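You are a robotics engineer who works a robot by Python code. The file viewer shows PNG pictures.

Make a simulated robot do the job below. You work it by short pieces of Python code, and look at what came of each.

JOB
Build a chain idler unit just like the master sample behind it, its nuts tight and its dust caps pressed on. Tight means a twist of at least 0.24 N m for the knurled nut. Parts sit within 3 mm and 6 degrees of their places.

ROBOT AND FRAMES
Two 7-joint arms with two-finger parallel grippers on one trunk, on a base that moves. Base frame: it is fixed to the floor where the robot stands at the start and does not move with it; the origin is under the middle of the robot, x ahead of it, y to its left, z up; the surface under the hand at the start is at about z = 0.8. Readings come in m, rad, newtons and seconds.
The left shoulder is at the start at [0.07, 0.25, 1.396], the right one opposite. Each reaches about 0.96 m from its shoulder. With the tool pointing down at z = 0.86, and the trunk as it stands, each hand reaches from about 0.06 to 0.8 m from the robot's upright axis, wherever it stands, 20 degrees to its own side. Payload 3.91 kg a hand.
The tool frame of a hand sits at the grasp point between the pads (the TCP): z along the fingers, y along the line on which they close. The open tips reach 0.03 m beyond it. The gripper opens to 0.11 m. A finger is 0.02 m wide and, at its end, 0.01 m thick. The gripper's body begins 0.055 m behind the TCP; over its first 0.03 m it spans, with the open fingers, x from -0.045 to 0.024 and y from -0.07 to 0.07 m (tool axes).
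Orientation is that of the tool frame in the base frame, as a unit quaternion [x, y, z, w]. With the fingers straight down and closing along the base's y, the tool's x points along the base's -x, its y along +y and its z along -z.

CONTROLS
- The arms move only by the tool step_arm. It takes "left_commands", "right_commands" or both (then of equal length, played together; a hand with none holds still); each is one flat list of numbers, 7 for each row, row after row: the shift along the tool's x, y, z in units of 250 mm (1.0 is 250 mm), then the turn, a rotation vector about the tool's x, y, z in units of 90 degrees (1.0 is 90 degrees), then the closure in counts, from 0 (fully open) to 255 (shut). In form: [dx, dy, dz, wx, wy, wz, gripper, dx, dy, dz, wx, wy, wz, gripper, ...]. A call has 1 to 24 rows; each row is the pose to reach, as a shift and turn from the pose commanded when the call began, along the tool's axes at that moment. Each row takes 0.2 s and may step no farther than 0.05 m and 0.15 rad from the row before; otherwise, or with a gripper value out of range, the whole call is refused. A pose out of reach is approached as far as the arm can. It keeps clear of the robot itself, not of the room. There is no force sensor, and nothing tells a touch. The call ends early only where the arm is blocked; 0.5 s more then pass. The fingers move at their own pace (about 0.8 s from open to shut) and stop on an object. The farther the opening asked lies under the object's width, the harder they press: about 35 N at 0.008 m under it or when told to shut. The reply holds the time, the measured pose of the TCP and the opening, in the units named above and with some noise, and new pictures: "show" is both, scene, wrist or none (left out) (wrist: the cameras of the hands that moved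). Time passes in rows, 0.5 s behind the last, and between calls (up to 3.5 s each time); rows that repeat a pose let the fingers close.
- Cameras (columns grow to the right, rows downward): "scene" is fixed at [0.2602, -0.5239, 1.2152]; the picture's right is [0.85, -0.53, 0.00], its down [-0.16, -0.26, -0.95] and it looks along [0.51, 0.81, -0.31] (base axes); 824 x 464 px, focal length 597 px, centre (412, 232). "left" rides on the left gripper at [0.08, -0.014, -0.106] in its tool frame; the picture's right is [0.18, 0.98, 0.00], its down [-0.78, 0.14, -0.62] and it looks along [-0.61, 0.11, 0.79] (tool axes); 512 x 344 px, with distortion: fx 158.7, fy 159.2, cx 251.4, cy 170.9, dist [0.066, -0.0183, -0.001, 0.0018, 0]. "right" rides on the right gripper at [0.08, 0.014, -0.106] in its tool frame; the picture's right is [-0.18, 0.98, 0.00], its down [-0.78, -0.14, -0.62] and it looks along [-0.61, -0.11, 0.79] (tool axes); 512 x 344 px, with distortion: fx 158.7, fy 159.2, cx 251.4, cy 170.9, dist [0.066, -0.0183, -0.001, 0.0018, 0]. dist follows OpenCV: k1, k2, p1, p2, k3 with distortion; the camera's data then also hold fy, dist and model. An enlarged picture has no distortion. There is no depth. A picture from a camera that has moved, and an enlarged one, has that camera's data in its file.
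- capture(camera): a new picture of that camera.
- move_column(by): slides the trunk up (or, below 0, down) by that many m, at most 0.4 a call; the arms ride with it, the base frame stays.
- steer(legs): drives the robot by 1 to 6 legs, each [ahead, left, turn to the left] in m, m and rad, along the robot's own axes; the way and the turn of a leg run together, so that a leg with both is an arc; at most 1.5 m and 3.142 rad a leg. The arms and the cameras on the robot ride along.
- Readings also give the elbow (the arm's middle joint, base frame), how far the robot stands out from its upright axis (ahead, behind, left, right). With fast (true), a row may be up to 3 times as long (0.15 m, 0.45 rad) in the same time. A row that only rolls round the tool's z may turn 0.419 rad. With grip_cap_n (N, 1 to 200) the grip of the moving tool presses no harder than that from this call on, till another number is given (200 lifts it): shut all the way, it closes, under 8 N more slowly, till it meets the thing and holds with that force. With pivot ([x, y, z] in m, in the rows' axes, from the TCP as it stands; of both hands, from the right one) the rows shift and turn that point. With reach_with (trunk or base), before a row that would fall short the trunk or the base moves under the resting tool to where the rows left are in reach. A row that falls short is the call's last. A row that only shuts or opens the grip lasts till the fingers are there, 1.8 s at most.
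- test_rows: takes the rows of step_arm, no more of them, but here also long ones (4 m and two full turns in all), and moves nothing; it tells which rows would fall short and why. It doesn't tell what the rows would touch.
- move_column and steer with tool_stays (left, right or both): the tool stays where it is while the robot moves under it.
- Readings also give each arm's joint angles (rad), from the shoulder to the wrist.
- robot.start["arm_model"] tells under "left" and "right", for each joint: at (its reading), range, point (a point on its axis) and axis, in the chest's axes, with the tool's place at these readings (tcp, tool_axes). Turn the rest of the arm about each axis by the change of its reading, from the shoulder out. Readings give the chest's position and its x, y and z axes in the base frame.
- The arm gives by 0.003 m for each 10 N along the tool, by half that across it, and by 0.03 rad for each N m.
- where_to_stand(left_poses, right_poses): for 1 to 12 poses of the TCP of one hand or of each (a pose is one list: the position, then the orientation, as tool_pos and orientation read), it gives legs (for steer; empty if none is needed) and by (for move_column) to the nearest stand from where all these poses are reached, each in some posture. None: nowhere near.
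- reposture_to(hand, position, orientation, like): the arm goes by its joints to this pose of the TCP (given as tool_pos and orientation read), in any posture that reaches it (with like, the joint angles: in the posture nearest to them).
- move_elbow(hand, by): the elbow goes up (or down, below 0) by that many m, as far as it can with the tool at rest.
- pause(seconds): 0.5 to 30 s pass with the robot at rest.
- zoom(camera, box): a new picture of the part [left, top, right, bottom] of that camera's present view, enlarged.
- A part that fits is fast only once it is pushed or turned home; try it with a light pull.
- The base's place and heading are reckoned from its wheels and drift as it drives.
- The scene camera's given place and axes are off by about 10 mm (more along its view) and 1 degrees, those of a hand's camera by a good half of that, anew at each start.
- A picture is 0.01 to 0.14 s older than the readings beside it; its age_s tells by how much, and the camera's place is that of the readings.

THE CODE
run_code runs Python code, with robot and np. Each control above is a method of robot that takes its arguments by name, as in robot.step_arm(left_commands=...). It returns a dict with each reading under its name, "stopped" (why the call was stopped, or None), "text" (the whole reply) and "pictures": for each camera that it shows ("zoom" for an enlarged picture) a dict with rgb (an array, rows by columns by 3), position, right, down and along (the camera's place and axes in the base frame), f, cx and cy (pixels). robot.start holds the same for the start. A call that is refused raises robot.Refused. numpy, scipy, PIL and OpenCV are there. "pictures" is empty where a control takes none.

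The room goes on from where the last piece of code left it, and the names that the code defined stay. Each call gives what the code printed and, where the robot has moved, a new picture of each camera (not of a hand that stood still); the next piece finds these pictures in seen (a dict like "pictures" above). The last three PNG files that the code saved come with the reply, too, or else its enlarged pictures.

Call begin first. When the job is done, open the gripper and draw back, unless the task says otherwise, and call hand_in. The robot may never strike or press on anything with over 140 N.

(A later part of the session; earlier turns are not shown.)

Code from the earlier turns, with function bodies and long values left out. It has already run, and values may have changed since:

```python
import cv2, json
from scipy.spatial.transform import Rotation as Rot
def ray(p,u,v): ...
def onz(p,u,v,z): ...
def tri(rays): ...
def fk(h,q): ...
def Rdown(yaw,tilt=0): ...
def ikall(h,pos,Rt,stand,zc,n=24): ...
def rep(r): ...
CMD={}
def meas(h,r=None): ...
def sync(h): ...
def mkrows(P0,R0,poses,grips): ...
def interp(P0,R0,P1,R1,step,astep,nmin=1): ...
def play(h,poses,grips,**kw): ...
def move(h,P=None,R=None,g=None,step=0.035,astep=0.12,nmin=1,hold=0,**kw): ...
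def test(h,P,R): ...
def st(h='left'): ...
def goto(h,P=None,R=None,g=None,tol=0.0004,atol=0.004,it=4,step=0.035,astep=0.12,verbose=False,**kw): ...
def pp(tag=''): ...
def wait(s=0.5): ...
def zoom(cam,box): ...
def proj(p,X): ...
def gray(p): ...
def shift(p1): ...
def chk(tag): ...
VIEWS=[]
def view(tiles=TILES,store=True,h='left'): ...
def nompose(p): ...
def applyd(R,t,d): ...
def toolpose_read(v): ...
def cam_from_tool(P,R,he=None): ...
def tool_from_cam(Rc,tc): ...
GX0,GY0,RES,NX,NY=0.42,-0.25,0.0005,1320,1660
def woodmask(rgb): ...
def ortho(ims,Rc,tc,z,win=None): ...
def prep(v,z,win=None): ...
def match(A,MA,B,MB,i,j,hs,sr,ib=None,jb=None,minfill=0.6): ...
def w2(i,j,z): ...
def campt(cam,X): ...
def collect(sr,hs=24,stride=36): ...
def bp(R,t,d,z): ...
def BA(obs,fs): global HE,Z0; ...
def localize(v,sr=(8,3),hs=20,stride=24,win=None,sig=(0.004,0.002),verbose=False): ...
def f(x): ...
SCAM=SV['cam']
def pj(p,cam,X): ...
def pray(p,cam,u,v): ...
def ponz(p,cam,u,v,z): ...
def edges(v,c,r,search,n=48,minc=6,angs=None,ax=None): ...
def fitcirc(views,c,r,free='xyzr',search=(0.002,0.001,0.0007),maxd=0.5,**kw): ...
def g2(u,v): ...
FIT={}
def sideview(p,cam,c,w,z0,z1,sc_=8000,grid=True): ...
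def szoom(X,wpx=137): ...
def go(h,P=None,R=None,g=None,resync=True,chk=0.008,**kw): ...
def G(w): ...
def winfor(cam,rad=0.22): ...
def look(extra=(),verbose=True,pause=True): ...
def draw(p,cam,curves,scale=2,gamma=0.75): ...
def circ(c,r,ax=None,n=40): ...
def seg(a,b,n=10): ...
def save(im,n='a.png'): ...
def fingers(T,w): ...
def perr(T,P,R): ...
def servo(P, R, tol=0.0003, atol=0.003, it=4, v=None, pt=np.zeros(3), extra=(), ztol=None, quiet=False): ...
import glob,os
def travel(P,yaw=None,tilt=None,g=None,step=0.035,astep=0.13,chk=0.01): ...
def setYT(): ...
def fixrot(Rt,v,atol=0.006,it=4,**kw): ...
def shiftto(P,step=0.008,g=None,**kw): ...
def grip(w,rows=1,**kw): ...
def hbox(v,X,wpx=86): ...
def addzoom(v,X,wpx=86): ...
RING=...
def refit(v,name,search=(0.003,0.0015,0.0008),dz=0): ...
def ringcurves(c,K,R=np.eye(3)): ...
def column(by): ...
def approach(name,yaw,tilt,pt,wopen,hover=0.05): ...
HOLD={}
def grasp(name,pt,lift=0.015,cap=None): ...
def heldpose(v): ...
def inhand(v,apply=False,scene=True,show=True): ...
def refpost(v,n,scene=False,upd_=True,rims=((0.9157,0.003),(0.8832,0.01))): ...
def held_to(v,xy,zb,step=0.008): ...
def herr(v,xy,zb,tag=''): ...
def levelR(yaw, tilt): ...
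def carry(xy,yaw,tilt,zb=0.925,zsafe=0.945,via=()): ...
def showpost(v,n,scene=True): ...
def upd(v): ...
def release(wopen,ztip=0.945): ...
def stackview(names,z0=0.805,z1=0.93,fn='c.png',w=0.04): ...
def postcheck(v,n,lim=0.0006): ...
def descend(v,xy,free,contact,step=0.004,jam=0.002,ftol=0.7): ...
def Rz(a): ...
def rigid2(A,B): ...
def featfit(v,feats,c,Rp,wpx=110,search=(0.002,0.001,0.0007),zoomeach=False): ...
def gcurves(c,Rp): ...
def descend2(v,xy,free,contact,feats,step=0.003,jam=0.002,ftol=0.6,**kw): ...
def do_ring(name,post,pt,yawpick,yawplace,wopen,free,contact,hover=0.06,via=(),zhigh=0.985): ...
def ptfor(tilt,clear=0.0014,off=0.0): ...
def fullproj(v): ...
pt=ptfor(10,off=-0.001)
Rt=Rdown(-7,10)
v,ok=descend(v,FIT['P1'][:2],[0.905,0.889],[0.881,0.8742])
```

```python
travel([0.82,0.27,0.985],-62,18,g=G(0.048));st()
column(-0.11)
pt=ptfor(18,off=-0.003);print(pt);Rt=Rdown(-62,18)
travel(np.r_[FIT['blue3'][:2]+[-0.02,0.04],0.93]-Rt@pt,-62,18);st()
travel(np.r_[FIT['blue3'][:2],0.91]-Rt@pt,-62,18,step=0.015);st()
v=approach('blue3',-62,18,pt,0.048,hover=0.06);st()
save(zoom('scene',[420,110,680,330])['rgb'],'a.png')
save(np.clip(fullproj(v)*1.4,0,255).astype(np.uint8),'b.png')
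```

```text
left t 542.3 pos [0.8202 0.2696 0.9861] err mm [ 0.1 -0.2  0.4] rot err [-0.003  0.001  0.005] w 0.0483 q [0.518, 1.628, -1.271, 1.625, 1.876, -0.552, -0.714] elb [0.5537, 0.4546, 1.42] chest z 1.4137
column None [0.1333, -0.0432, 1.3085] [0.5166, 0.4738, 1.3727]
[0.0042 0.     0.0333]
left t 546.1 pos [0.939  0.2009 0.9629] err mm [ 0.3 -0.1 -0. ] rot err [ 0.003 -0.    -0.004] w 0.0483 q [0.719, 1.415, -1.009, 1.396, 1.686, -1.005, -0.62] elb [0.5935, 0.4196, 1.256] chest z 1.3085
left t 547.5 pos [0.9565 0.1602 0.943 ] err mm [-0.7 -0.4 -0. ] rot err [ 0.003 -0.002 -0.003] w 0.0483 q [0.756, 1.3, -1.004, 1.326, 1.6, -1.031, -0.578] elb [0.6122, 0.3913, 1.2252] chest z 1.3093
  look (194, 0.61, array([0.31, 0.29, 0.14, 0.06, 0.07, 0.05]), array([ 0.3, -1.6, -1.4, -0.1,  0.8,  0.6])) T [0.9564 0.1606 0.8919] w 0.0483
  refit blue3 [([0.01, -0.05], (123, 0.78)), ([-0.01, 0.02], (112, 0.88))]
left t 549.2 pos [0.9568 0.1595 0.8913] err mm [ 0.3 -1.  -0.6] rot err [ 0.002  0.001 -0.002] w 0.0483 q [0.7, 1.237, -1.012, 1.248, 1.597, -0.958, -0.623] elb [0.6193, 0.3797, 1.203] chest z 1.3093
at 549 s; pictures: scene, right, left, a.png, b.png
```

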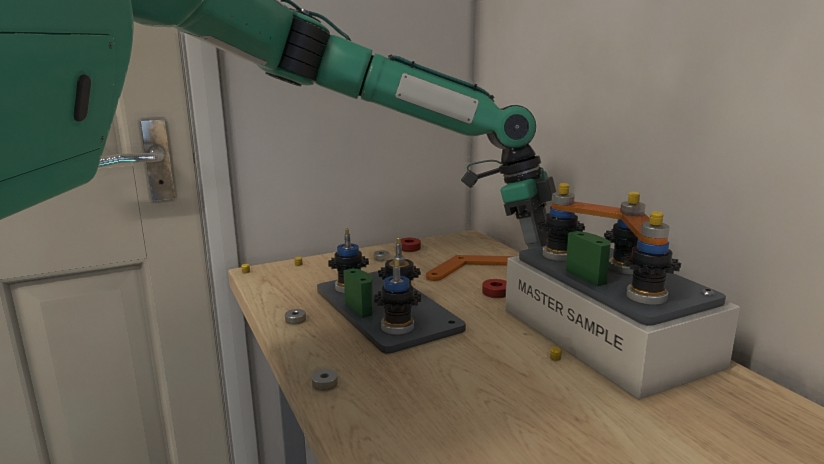

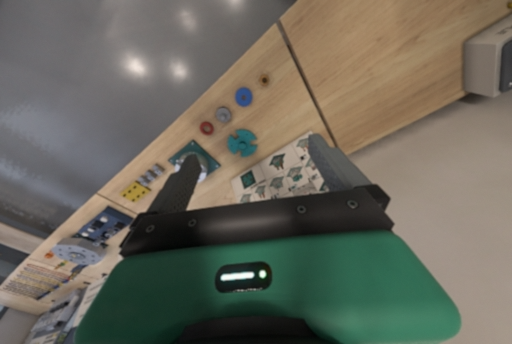

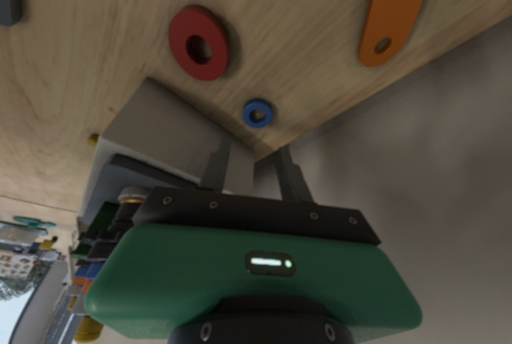

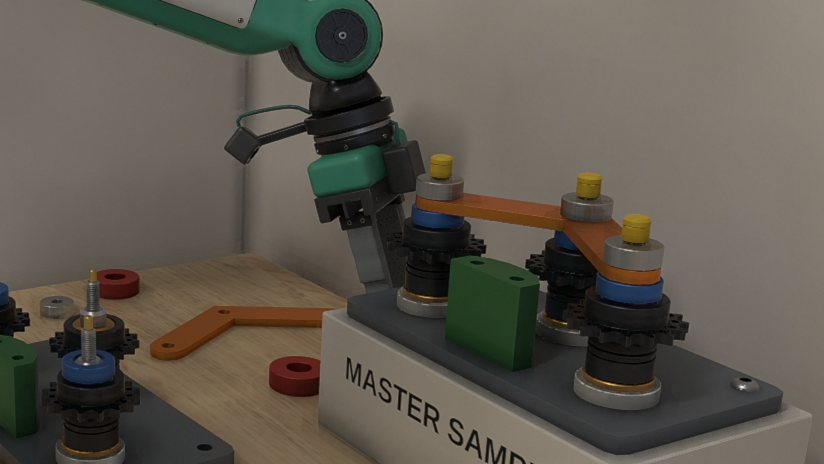

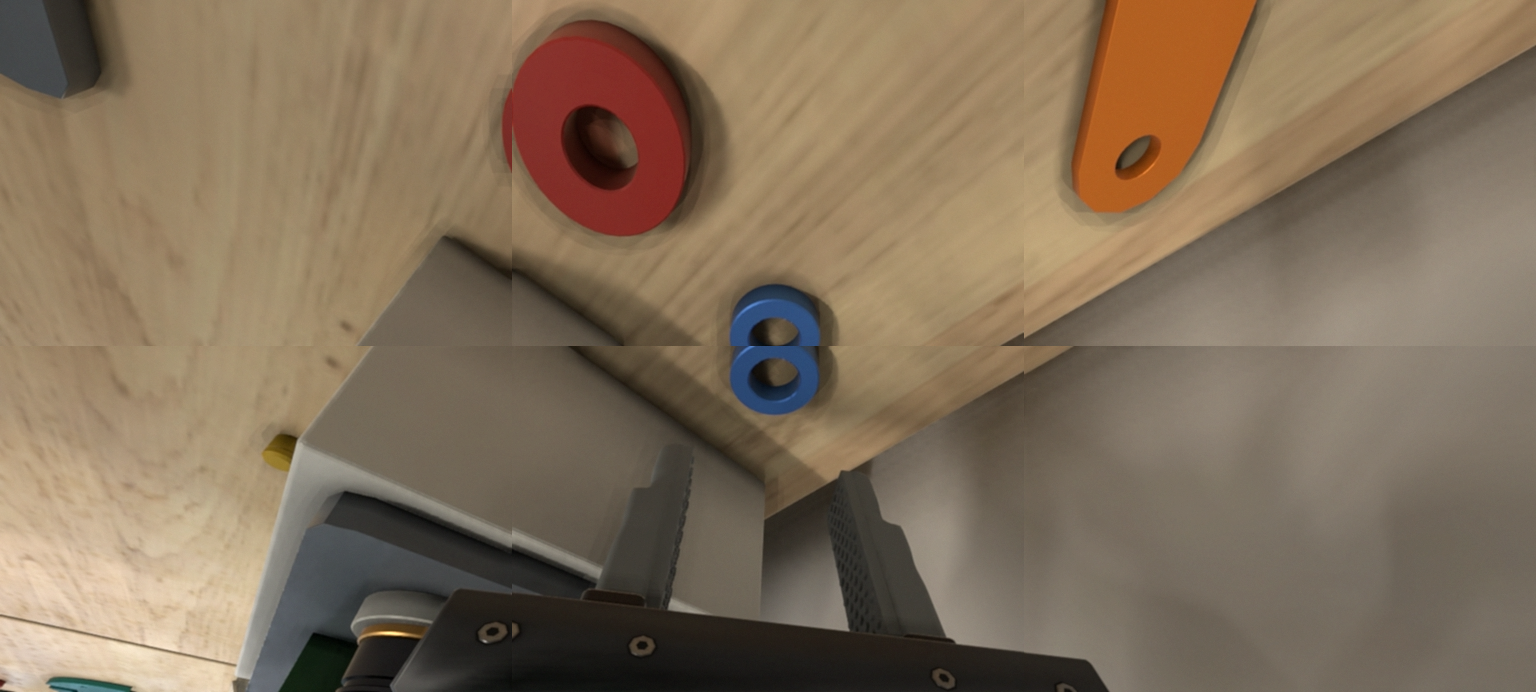

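```python
v=grasp('blue3',pt);st()
v=carry(FIT['P3'][:2],-20,18,via=[(0.88,0.24,-62)]);postcheck(v,'P3')
v,ok=descend(v,FIT['P3'][:2],[0.905,0.889],[0.881,0.8742]);showpost(v,'P3')
if ok: release(0.05)
st()
```

```text
refit blue3 [([0.11, 0.04], (91, 0.75)), ([0.06, 0.12], (96, 0.92))]
  at grasp e [0.92 0.04 0.63] (126, 0.62)
  at grasp e [-0.23 -0.13 -0.48]
  refit blue3 [([0.05, -0.04], (92, 0.78)), ([-0.04, -0.0], (91, 0.71))]
  refit blue3 [([-0.53, -0.08], (92, 0.77)), ([-0.59, 0.04], (77, 0.57))]
  width 0.0335 hold c [ 4.1605 -0.1515 32.9378] vs [ 4.2407  0.     33.3434]
  in hand: shift [([-0.01, -0.03], (44, 0.68)), ([-0.05, 0.09], (36, 0.72))] axis [-0.1  0.3] w 0.0335
left t 556.4 pos [0.9597 0.1604 0.8475] err mm [ 1.  -0.8 -0.1] rot err [ 0.003  0.002 -0.004] w 0.0335 q [0.679, 1.173, -1.038, 1.15, 1.613, -0.904, -0.682] elb [0.6253, 0.3635, 1.1771] chest z 1.306
    zb 0.9450 part err mm [-1.61  0.89 -0.18] axis [-3.8  4.5] w 0.0335 (487, 0.55)
  in hand: shift [([-0.09, -0.05], (43, 0.42)), ([-0.19, 0.06], (42, 0.48))] axis [-3.8  4.5] w 0.0335
    zb 0.9250 part err mm [ 0.11 -0.84  0.55] axis [-3.8  4.4] w 0.0335 (426, 0.56)
  post P3 [([-0.03, 0.18], (52, 0.54)), ([-0.04, -0.02], (105, 0.75))]
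   free zb 0.9050 part err mm [ 0.24 -1.31 -0.25] axis [-3.8  4.6] w 0.0335 (366, 0.54)
   free zb 0.8890 part err mm [ 0.07  0.23 -0.13] axis [-3.5  4.4] w 0.0335 (312, 0.52)
   in zb 0.8810 part err mm [0.5  0.29 0.03] axis [-2.8  5.7] w 0.0334 (286, 0.52)
  in hand: shift [([-0.03, 0.03], (37, 0.59)), ([-0.08, 0.05], (40, 0.6))] axis [-2.8  5.7] w 0.0334
   in zb 0.8742 part err mm [-0.27  0.44  0.55] axis [-3.1  5.3] w 0.0323 (260, 0.49)
  in hand: shift [([0.5, -0.26], (36, 0.5)), ([0.47, -0.26], (35, 0.77))] axis [-3.1  5.3] w 0.0323
left t 573.0 pos [0.7104 0.2256 0.9776] err mm [ 0.6 -0.2  0.6] rot err [-0.003  0.    -0.   ] w 0.0503 q [0.604, 1.895, -1.319, 2.224, 1.019, -0.644, 0.937] elb [0.4956, 0.4765, 1.4046] chest z 1.3092
at 573 s; pictures: scene, left, a.png, b.png
```

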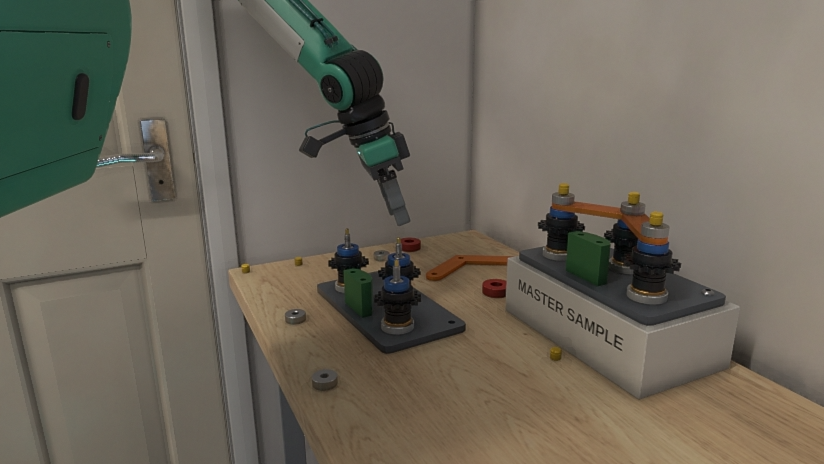

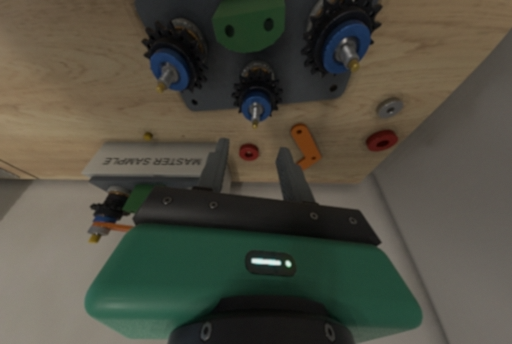

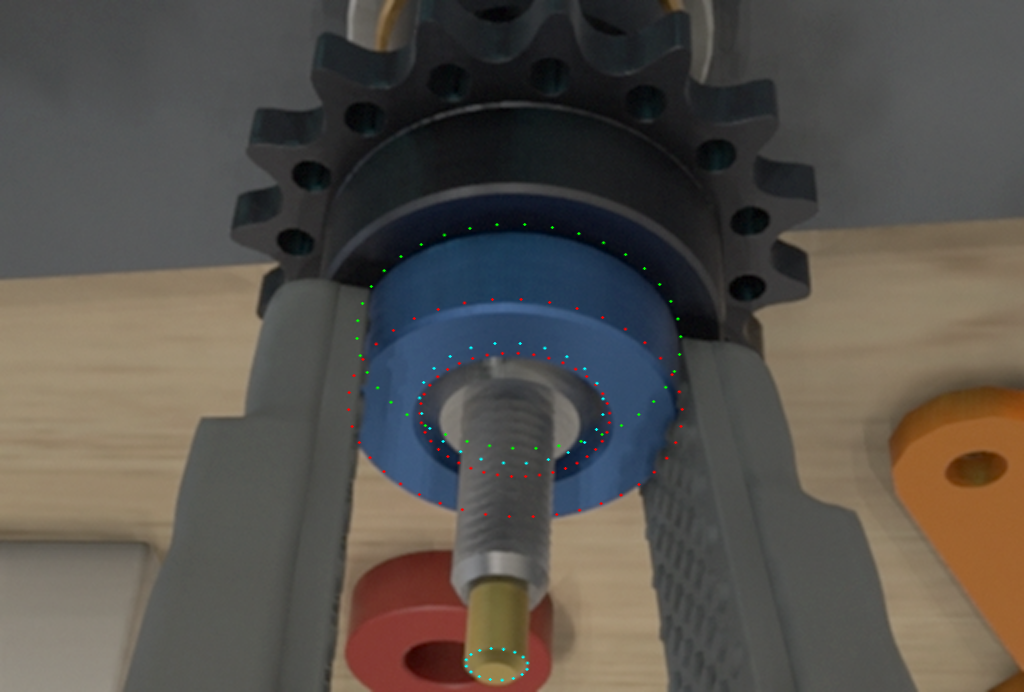

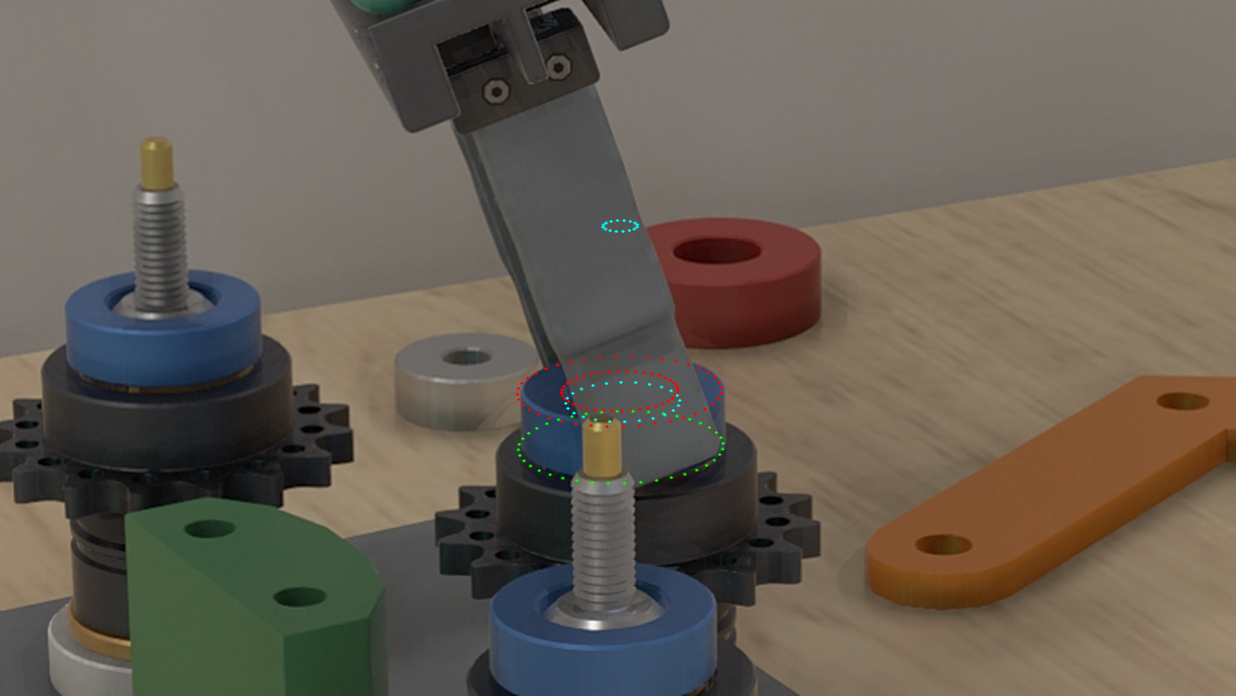

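```python
travel([0.86,0.30,0.985],23,0,g=G(0.046))
travel([0.94,0.31,0.96],23,0);st()
v=look();upd(v)
for n in('strapA','strapB','strapC'):
    addzoom(v,FIT[n][:3]);x,q=fitcirc([v]+VIEWS,[*FIT[n][:2],0.8079],0.0056,free='xy',search=(0.003,0.002,0.001,0.0007));x2,q2=fitcirc([v],x[:3],0.0056,free='xy',search=(0.002,0.001,0.0007))
    print(n,x,q,x2,q2);FIT[n]=x
SH=np.array([FIT[n][:2] for n in('strapA','strapB','strapC')]);PH=np.array([FIT[n][:2] for n in('P2','P3','P1')])
th,t=rigid2(SH,PH);print(th,(SH@Rz(th)[:2,:2].T+t-PH)*1000)
ay=np.degrees(np.arctan2(*(SH[1]-SH[0])[::-1]));print(ay)
i=int((SH[1][0]-GX0)/RES);j=int((SH[1][1]-GY0)/RES)
o=ortho(v['ims'],*v['cam'],0.8079,(i-110,i+110,j-110,j+110))[0]
o=cv2.resize(np.clip(o*1.4,0,255).astype(np.uint8),None,fx=5,fy=5,interpolation=cv2.INTER_CUBIC)
M=cv2.getRotationMatrix2D((550,550),-ay,1);save(cv2.warpAffine(o,M,(1100,1100)),'c.png')
```

```text
left t 576.3 pos [0.9384 0.3109 0.9607] err mm [-0.6  0.4  0.3] rot err [0.002 0.002 0.001] w 0.0457 q [0.723, 1.41, -0.988, 1.213, 1.545, -1.288, 0.763] elb [0.5973, 0.4186, 1.2553] chest z 1.3092
  look (401, 0.71, array([0.23, 0.21, 0.08, 0.06, 0.07, 0.03]), array([ 0.3,  1.5, -0.8, -0.3, -0.4, -0.3])) T [0.9385 0.3104 0.9593] w 0.0457
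strapA [0.8319 0.2907 0.8079 0.0056] (974, 0.85) [0.832  0.2906 0.8079 0.0056] (95, 0.62)
strapB [0.9221 0.3298 0.8079 0.0056] (767, 0.89) [0.9221 0.3297 0.8079 0.0056] (144, 0.83)
strapC [1.0002 0.2699 0.8079 0.0056] (368, 0.9) [1.0002 0.2699 0.8079 0.0056] (96, 0.83)
-85.93541566311734 [[ 0.0024  0.0102]
 [ 0.016   0.03  ]
 [-0.0184 -0.0402]]
23.441398759340434
at 577 s; pictures: scene, left, c.png
```

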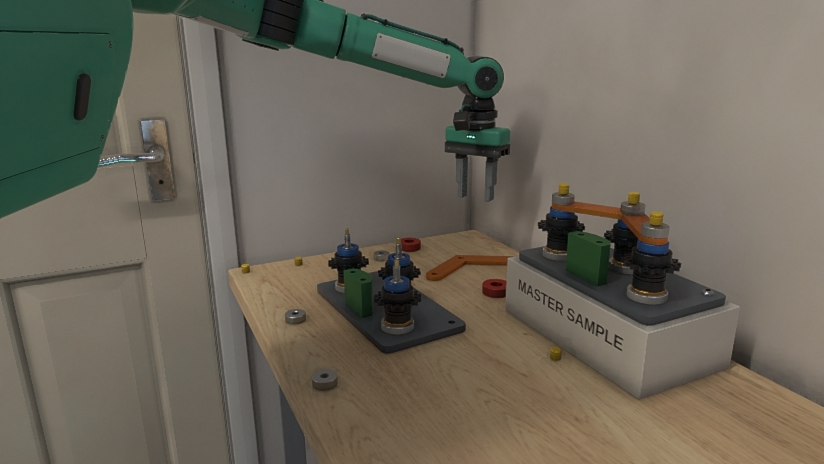

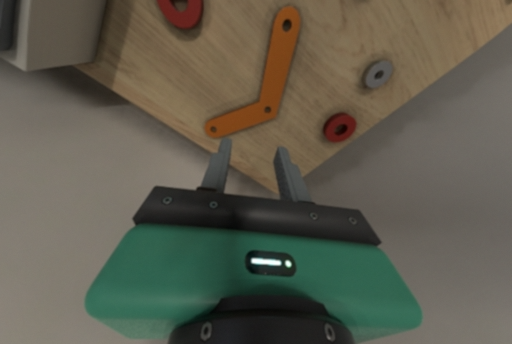

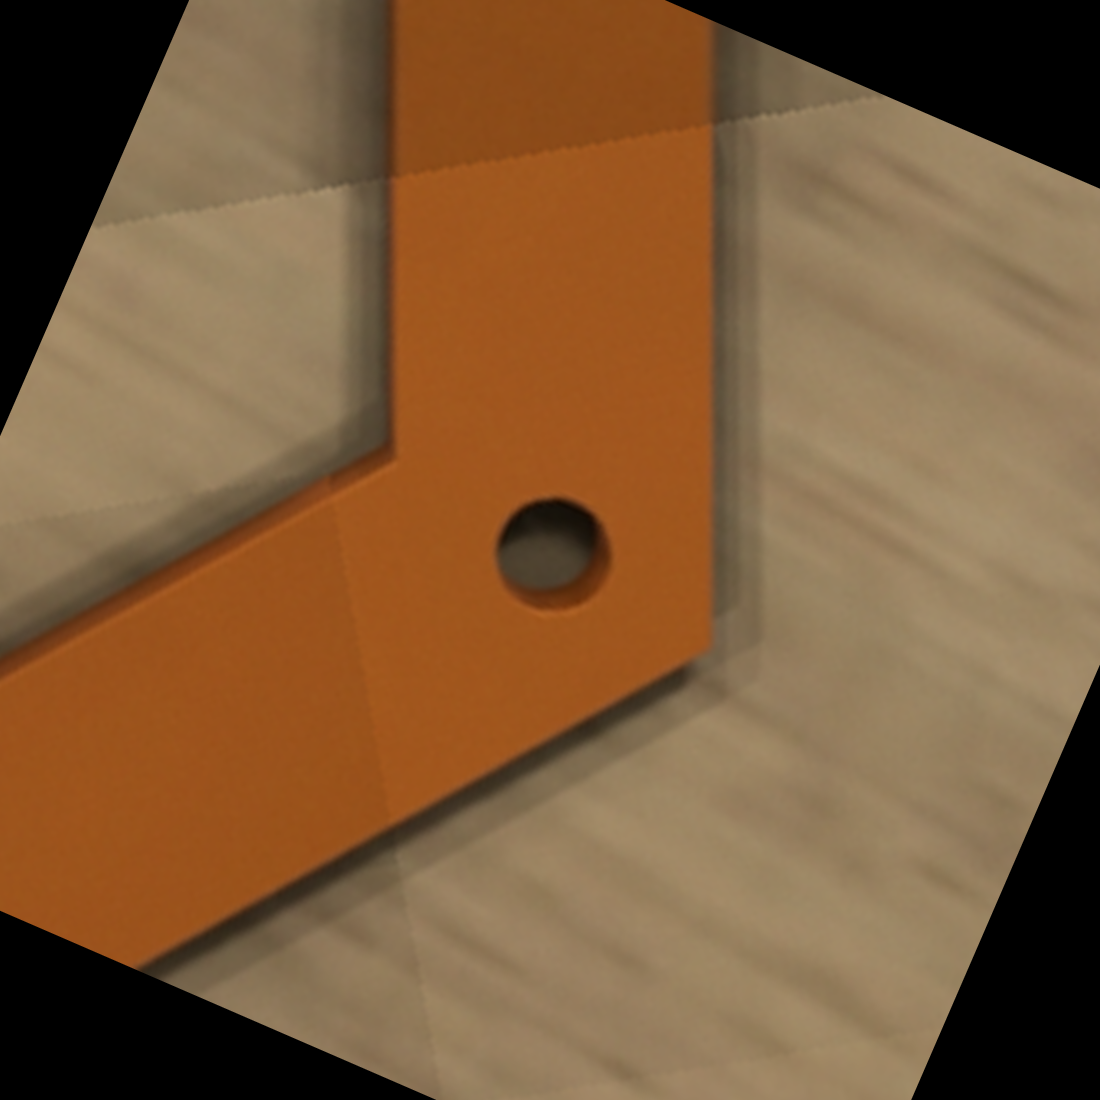

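```python
SL=(SH-SH[1])@Rz(ay)[:2,:2];print(SL)
SF=[(np.r_[s,0.0079],0.0056) for s in SL]
ptT=np.array([-0.022,0,0.0313]);sB=np.r_[SH[1],0.8]
Rt=Rdown(ay)
travel(sB-Rt@ptT+[0,0,0.05],ay,0);v=look();upd(v);v=fixrot(Rt,v,ztol=0.008,atol=0.005)
for dz in (0.014,0):
    shiftto(sB+[0,0,dz]-v['T'][1]@ptT,step=0.008);v=look(verbose=False);upd(v)
    o,_=featfit(v,SF[:2],sB,Rz(ay),zoomeach=True);e=(v['T'][0]+v['T'][1]@ptT-sB-[0,0,dz])*1000;print(e)
    assert max(np.linalg.norm(d) for x,d,q in o)<0.001
if np.linalg.norm(e)>0.8:
    shiftto(sB-v['T'][1]@ptT);v=look(verbose=False);upd(v);print((v['T'][0]+v['T'][1]@ptT-sB)*1000)
grip(0);v=look(verbose=False);o,_=featfit(v,SF[:2],sB,Rz(ay),zoomeach=True)
th,t=rigid2(SL[:2],np.array([x[:2] for x,d,q in o]));print(th,t,v['w'])
P,R=v['T'];HOLD.update(name='strap',K=None,c=R.T@(np.r_[t,0.8]-P),R=R.T@Rz(th));print(HOLD)
shiftto(CMD['left'][0]+[0,0,0.02],step=0.004);v=look(verbose=False);upd(v)
o,ims=featfit(v,SF[:2],*heldpose(v),zoomeach=True)
def scurves(c,Rp):
    cur=[(circ(c+Rp@f,r_,(Rp[:,0],Rp[:,1]),16),(0,0,255)) for f,r_ in SF]
    for a,b in ((SL[0],SL[1]),(SL[2],SL[1])):
        n=(b-a)/np.linalg.norm(b-a);n=np.array([-n[1],n[0]])*0.016
        for s in(-1,1):
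            for z in(0,0.0079): cur.append((c+seg([*(a+s*n),z],[*(b+s*n),z],14)@Rp.T,(255,255,0)))
    return cur
c,Rp=heldpose(v);save(draw(ims[1],v['cam'],scurves(c,Rp)),'a.png');save(draw(szoom(c+[0,-0.02,0],140),SCAM,scurves(c,Rp),1.5),'b.png')
```

```text
[[-0.0984  0.    ]
 [ 0.      0.    ]
 [ 0.0478 -0.086 ]]
  look (345, 0.7, array([0.21, 0.21, 0.08, 0.04, 0.05, 0.02]), array([-1.4,  0.5,  1.4, -0.3,  0.3,  0.2])) T [0.9034 0.321  0.8814] w 0.0457
  feats [([0.12, -0.0], (47, 0.64)), ([-0.1, -0.08], (48, 0.67))]
[-0.8824 -0.5008  1.4098]
  feats [([0.15, -0.03], (46, 0.57)), ([-0.06, -0.15], (48, 0.58))]
[-0.0454  0.0991 -0.6373]
  feats [([0.02, -0.25], (47, 0.55)), ([-0.25, -0.34], (48, 0.58))]
23.45506206812923 [0.922  0.3295] 0.0315
{'name': 'strap', 'K': None, 'c': array([-0.0222, -0.0002,  0.031 ]), 'R': array([[-1.    ,  0.0013,  0.0026],
       [ 0.0013,  1.    , -0.0003],
       [-0.0026, -0.0003, -1.    ]])}
  feats [([-0.34, 0.29], (44, 0.5)), ([-0.14, -0.02], (48, 0.58))]
at 585 s; pictures: scene, left, a.png, b.png
```

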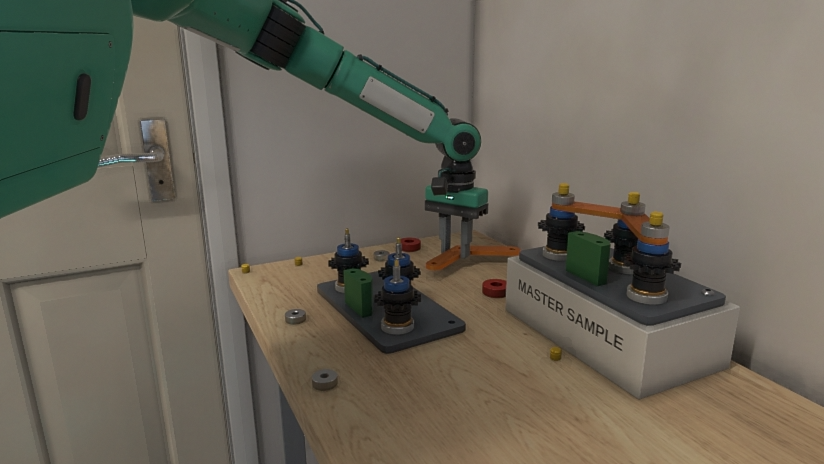

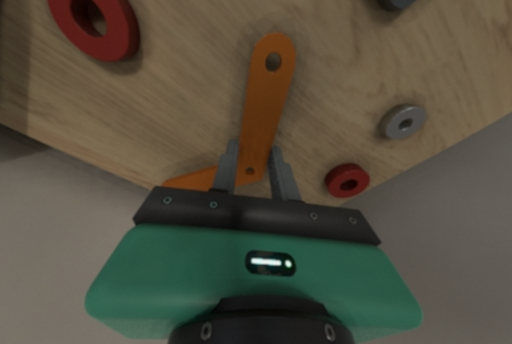

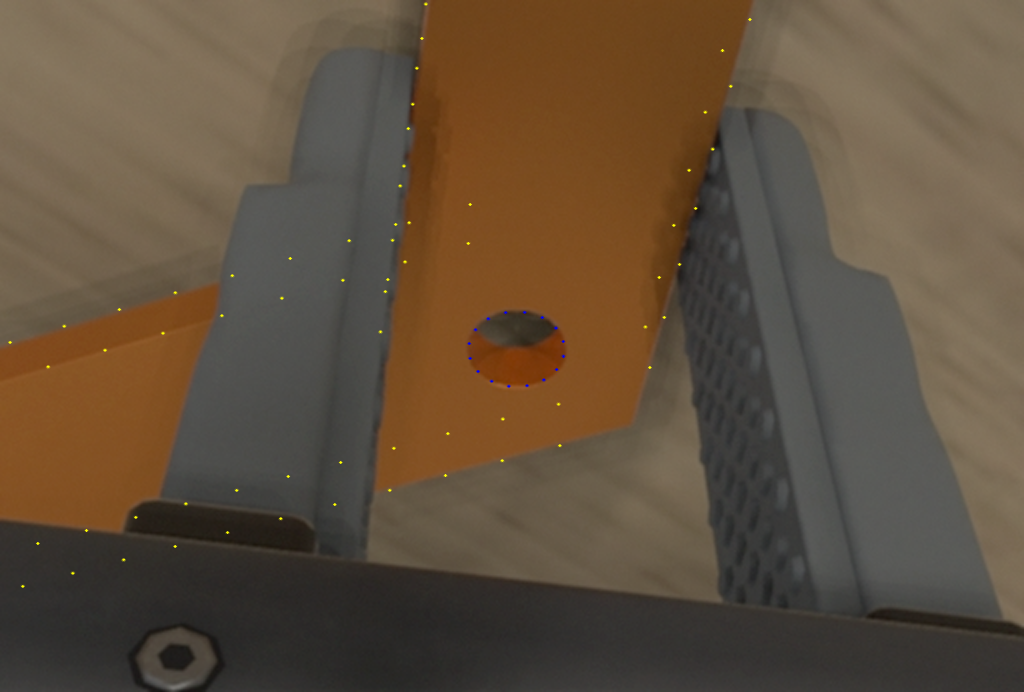

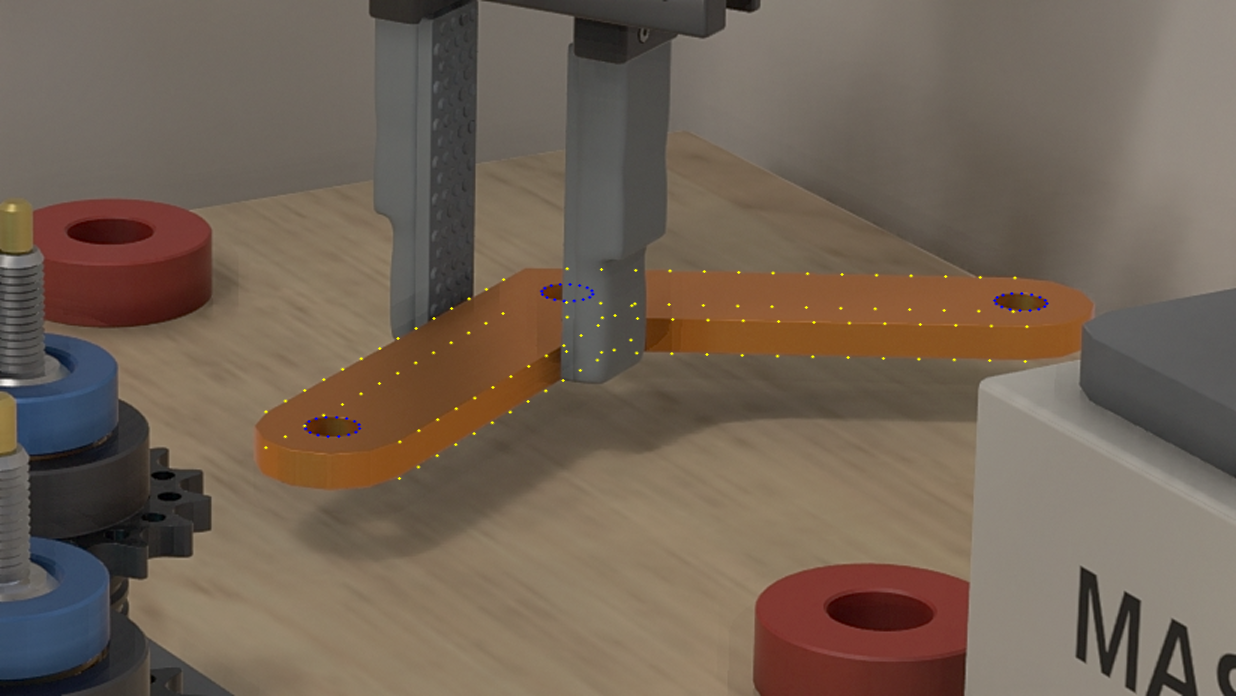

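```python
th,t=rigid2(SL,PH);sy=th;sxy=t;print(sy,sxy)
P=CMD['left'][0].copy();P[2]=0.977;travel(P,step=0.02)
travel([0.83,0.31,0.977],0,0,step=0.025)
Rt=Rz(sy)@HOLD['R'].T
travel([0.77,0.27,0.977],sy,0,step=0.025)
travel(np.r_[sxy,0.945]-Rt@HOLD['c'],sy,0,step=0.025);st()
v=look();upd(v);v=fixrot(Rt,v,ztol=0.003,atol=0.005,it=5)
held_to(v,sxy,0.926);v=look();upd(v);herr(v,sxy,0.926)
def strapfit(v,apply=False):
    c,Rp=heldpose(v)
    hv=dict(cam=v['cam'],ims=[addzoom(v,c+Rp@f) for f,_ in SF[:2]])
    sv=dict(cam=SCAM,scene=True,ims=[szoom(c+Rp@np.array([-0.02,-0.03,0]),137)])
    X=[]
    for k,(f,r_) in enumerate(SF):
        x,q=fitcirc([hv,sv] if k<2 else [sv],c+Rp@f,r_,free='xyz' if k<2 else 'xy',search=(0.0015,0.001,0.0007));X.append(x[:3])
        print('  hole',k,'vs model',((x[:3]-c-Rp@f)*1000).round(2),'vs post',((x[:2]-PH[k])*1000).round(2),q)
    print('  rot',(Rot.from_matrix(Rp@Rz(sy).T).as_rotvec()*1000).round(1))
    tips=[(circ([*p,0.9157],0.003,n=12),(0,255,255)) for p in PH]
    save(draw(sv['ims'][0],SCAM,scurves(c,Rp)+tips,2),'b.png');save(np.hstack([draw(p,v['cam'],scurves(c,Rp)+tips,1.5) for p in hv['ims']]),'a.png')
    return X
X=strapfit(v)
for n in('P1','P2','P3'): refpost(v,n,True,rims=((0.9157,0.003),))
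```

```text
-62.49401690377691 [0.7157 0.2235]
left t 591.8 pos [0.7069 0.2431 0.9767] err mm [ 0.5 -0.   0.3] rot err [-0.001 -0.001 -0.   ] w 0.0315 q [0.567, 1.836, -1.18, 2.1, 1.463, -0.944, -0.148] elb [0.512, 0.4718, 1.3858] chest z 1.3084
  look (732, 0.59, array([0.11, 0.09, 0.05, 0.03, 0.04, 0.03]), array([-0. ,  0.1, -0.7,  0.2,  0. , -0.6])) T [0.707  0.2427 0.9766] w 0.0315
  look (673, 0.58, array([0.11, 0.08, 0.05, 0.03, 0.04, 0.02]), array([-0.5, -0. , -1. , -0.4, -0.1, -0.1])) T [0.7052 0.2432 0.9577] w 0.0315
    zb 0.9260 part err mm [-0.38  0.03  0.67] axis [-2.3  1.7] w 0.0315 (673, 0.58)
  hole 0 vs model [0.2  0.21 0.03] vs post [-0.32  0.21] (90, 0.51)
  hole 1 vs model [ 0.14  0.12 -0.07] vs post [-0.24  0.2 ] (93, 0.47)
  hole 2 vs model [ 0.09 -0.07 -0.  ] vs post [-0.22 -0.13] (47, 0.77)
  rot [-1.7 -2.3  1.3]
  post P1 [([0.18, 0.31], (52, 0.54))]
  post P2 [([0.4, 0.42], (107, 0.36))]
  post P3 [([0.0, 0.0], None)]
at 594 s; pictures: scene, left, b.png, a.png
```

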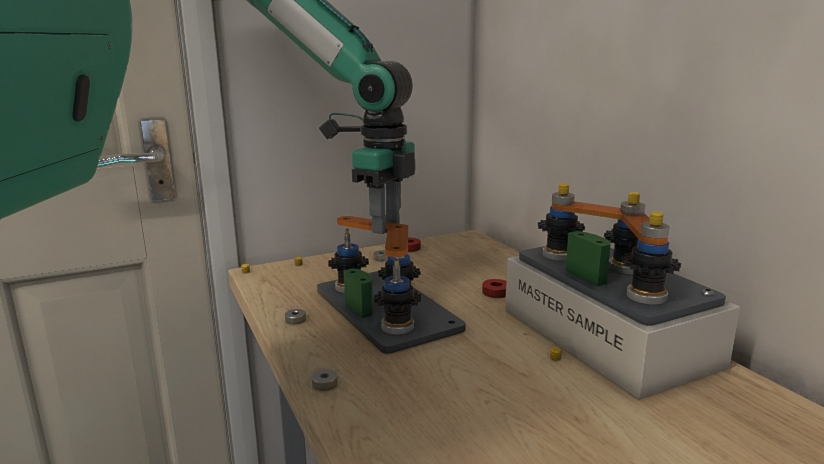

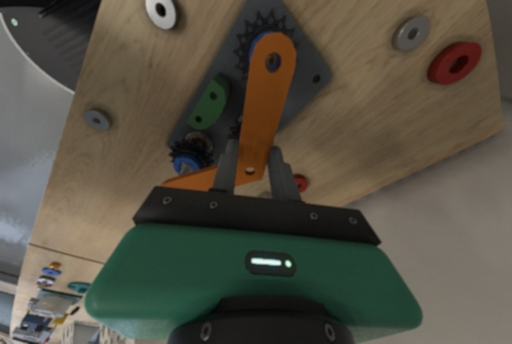

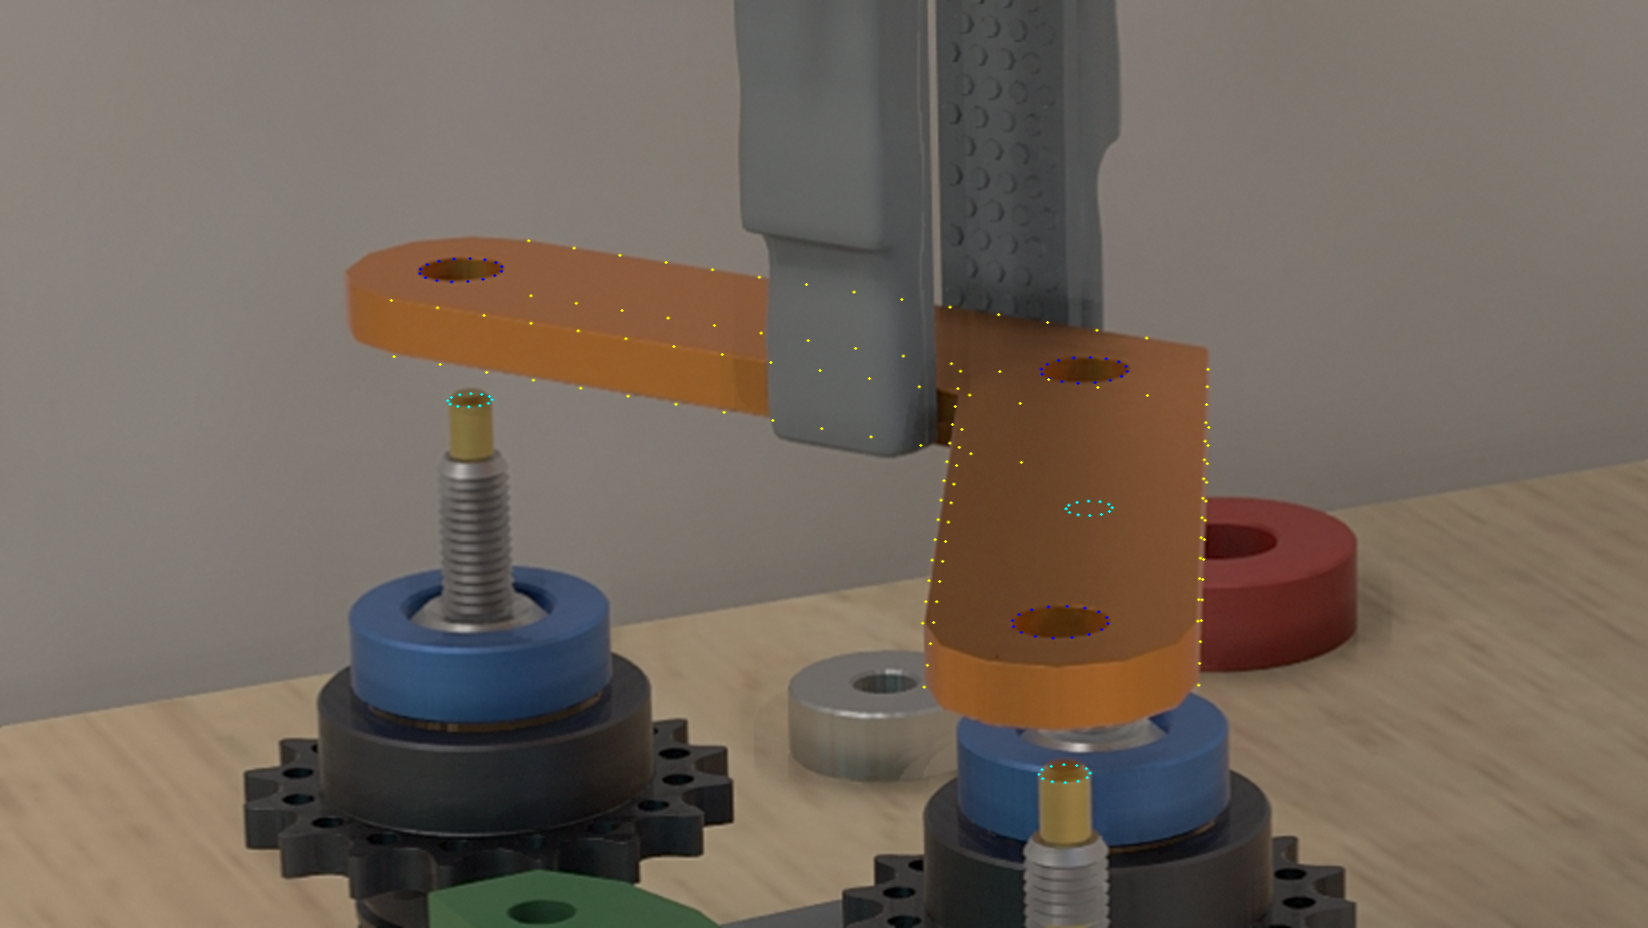

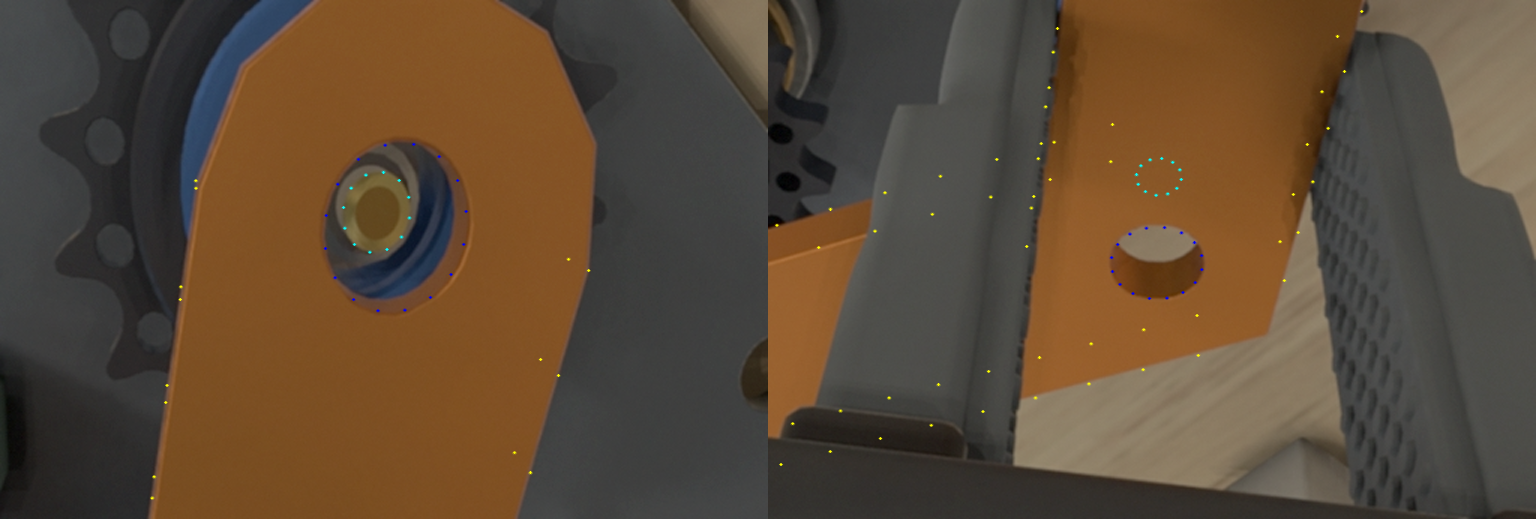

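```python
v,ok=descend2(v,sxy,[0.919,0.911],[0.904,0.895,0.8852],SF[:2],zoomeach=True,ftol=0.5)
X=strapfit(v)
if ok: release(0.046)
st()
```

```text
free zb 0.9190 part err mm [-0.02  0.42  0.45] axis [-2.3  1.6] w 0.0315 (640, 0.59)
   free zb 0.9110 part err mm [-0.5  -0.46 -1.37] axis [-2.1  1.7] w 0.0315 (607, 0.58)
   free zb 0.9120 part err mm [-0.03  0.16  0.2 ] axis [-2.4  1.7] w 0.0315 (611, 0.61)
   in zb 0.9040 part err mm [-0.32 -0.44 -0.73] axis [-2.3  1.5] w 0.0315 (571, 0.62)
  feats [([0.11, -0.09], (48, 0.5)), ([-0.23, 0.12], (43, 0.56))]
   in zb 0.8950 part err mm [ 0.92 -0.01  0.06] axis [-1.7  2.1] w 0.0315 (542, 0.67)
  feats [([0.06, -0.28], (43, 0.47)), ([-0.26, 0.19], (40, 0.53))]
   in zb 0.8852 part err mm [-0.16  0.08  0.6 ] axis [-1.1  0.8] w 0.0315 (498, 0.7)
  feats [([1.06, 0.16], (43, 0.37)), ([0.09, 0.24], (43, 0.49))]
  hole 0 vs model [0.98 0.3  0.03] vs post [0.71 0.34] (80, 0.33)
  hole 1 vs model [ 0.2   0.14 -0.26] vs post [0.04 0.26] (79, 0.52)
  hole 2 vs model [ 0.93  0.48 -0.  ] vs post [0.84 0.46] (40, 0.45)
  rot [-0.8 -1.1  1.2]
left t 605.1 pos [0.706  0.2437 0.9749] err mm [ 0.5  0.5 -2.1] rot err [-0.     0.001 -0.   ] w 0.0463 q [0.546, 1.84, -1.166, 2.101, 1.466, -0.937, -0.148] elb [0.5139, 0.4728, 1.3874] chest z 1.3084
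at 605 s; pictures: scene, left, b.png, a.png
```

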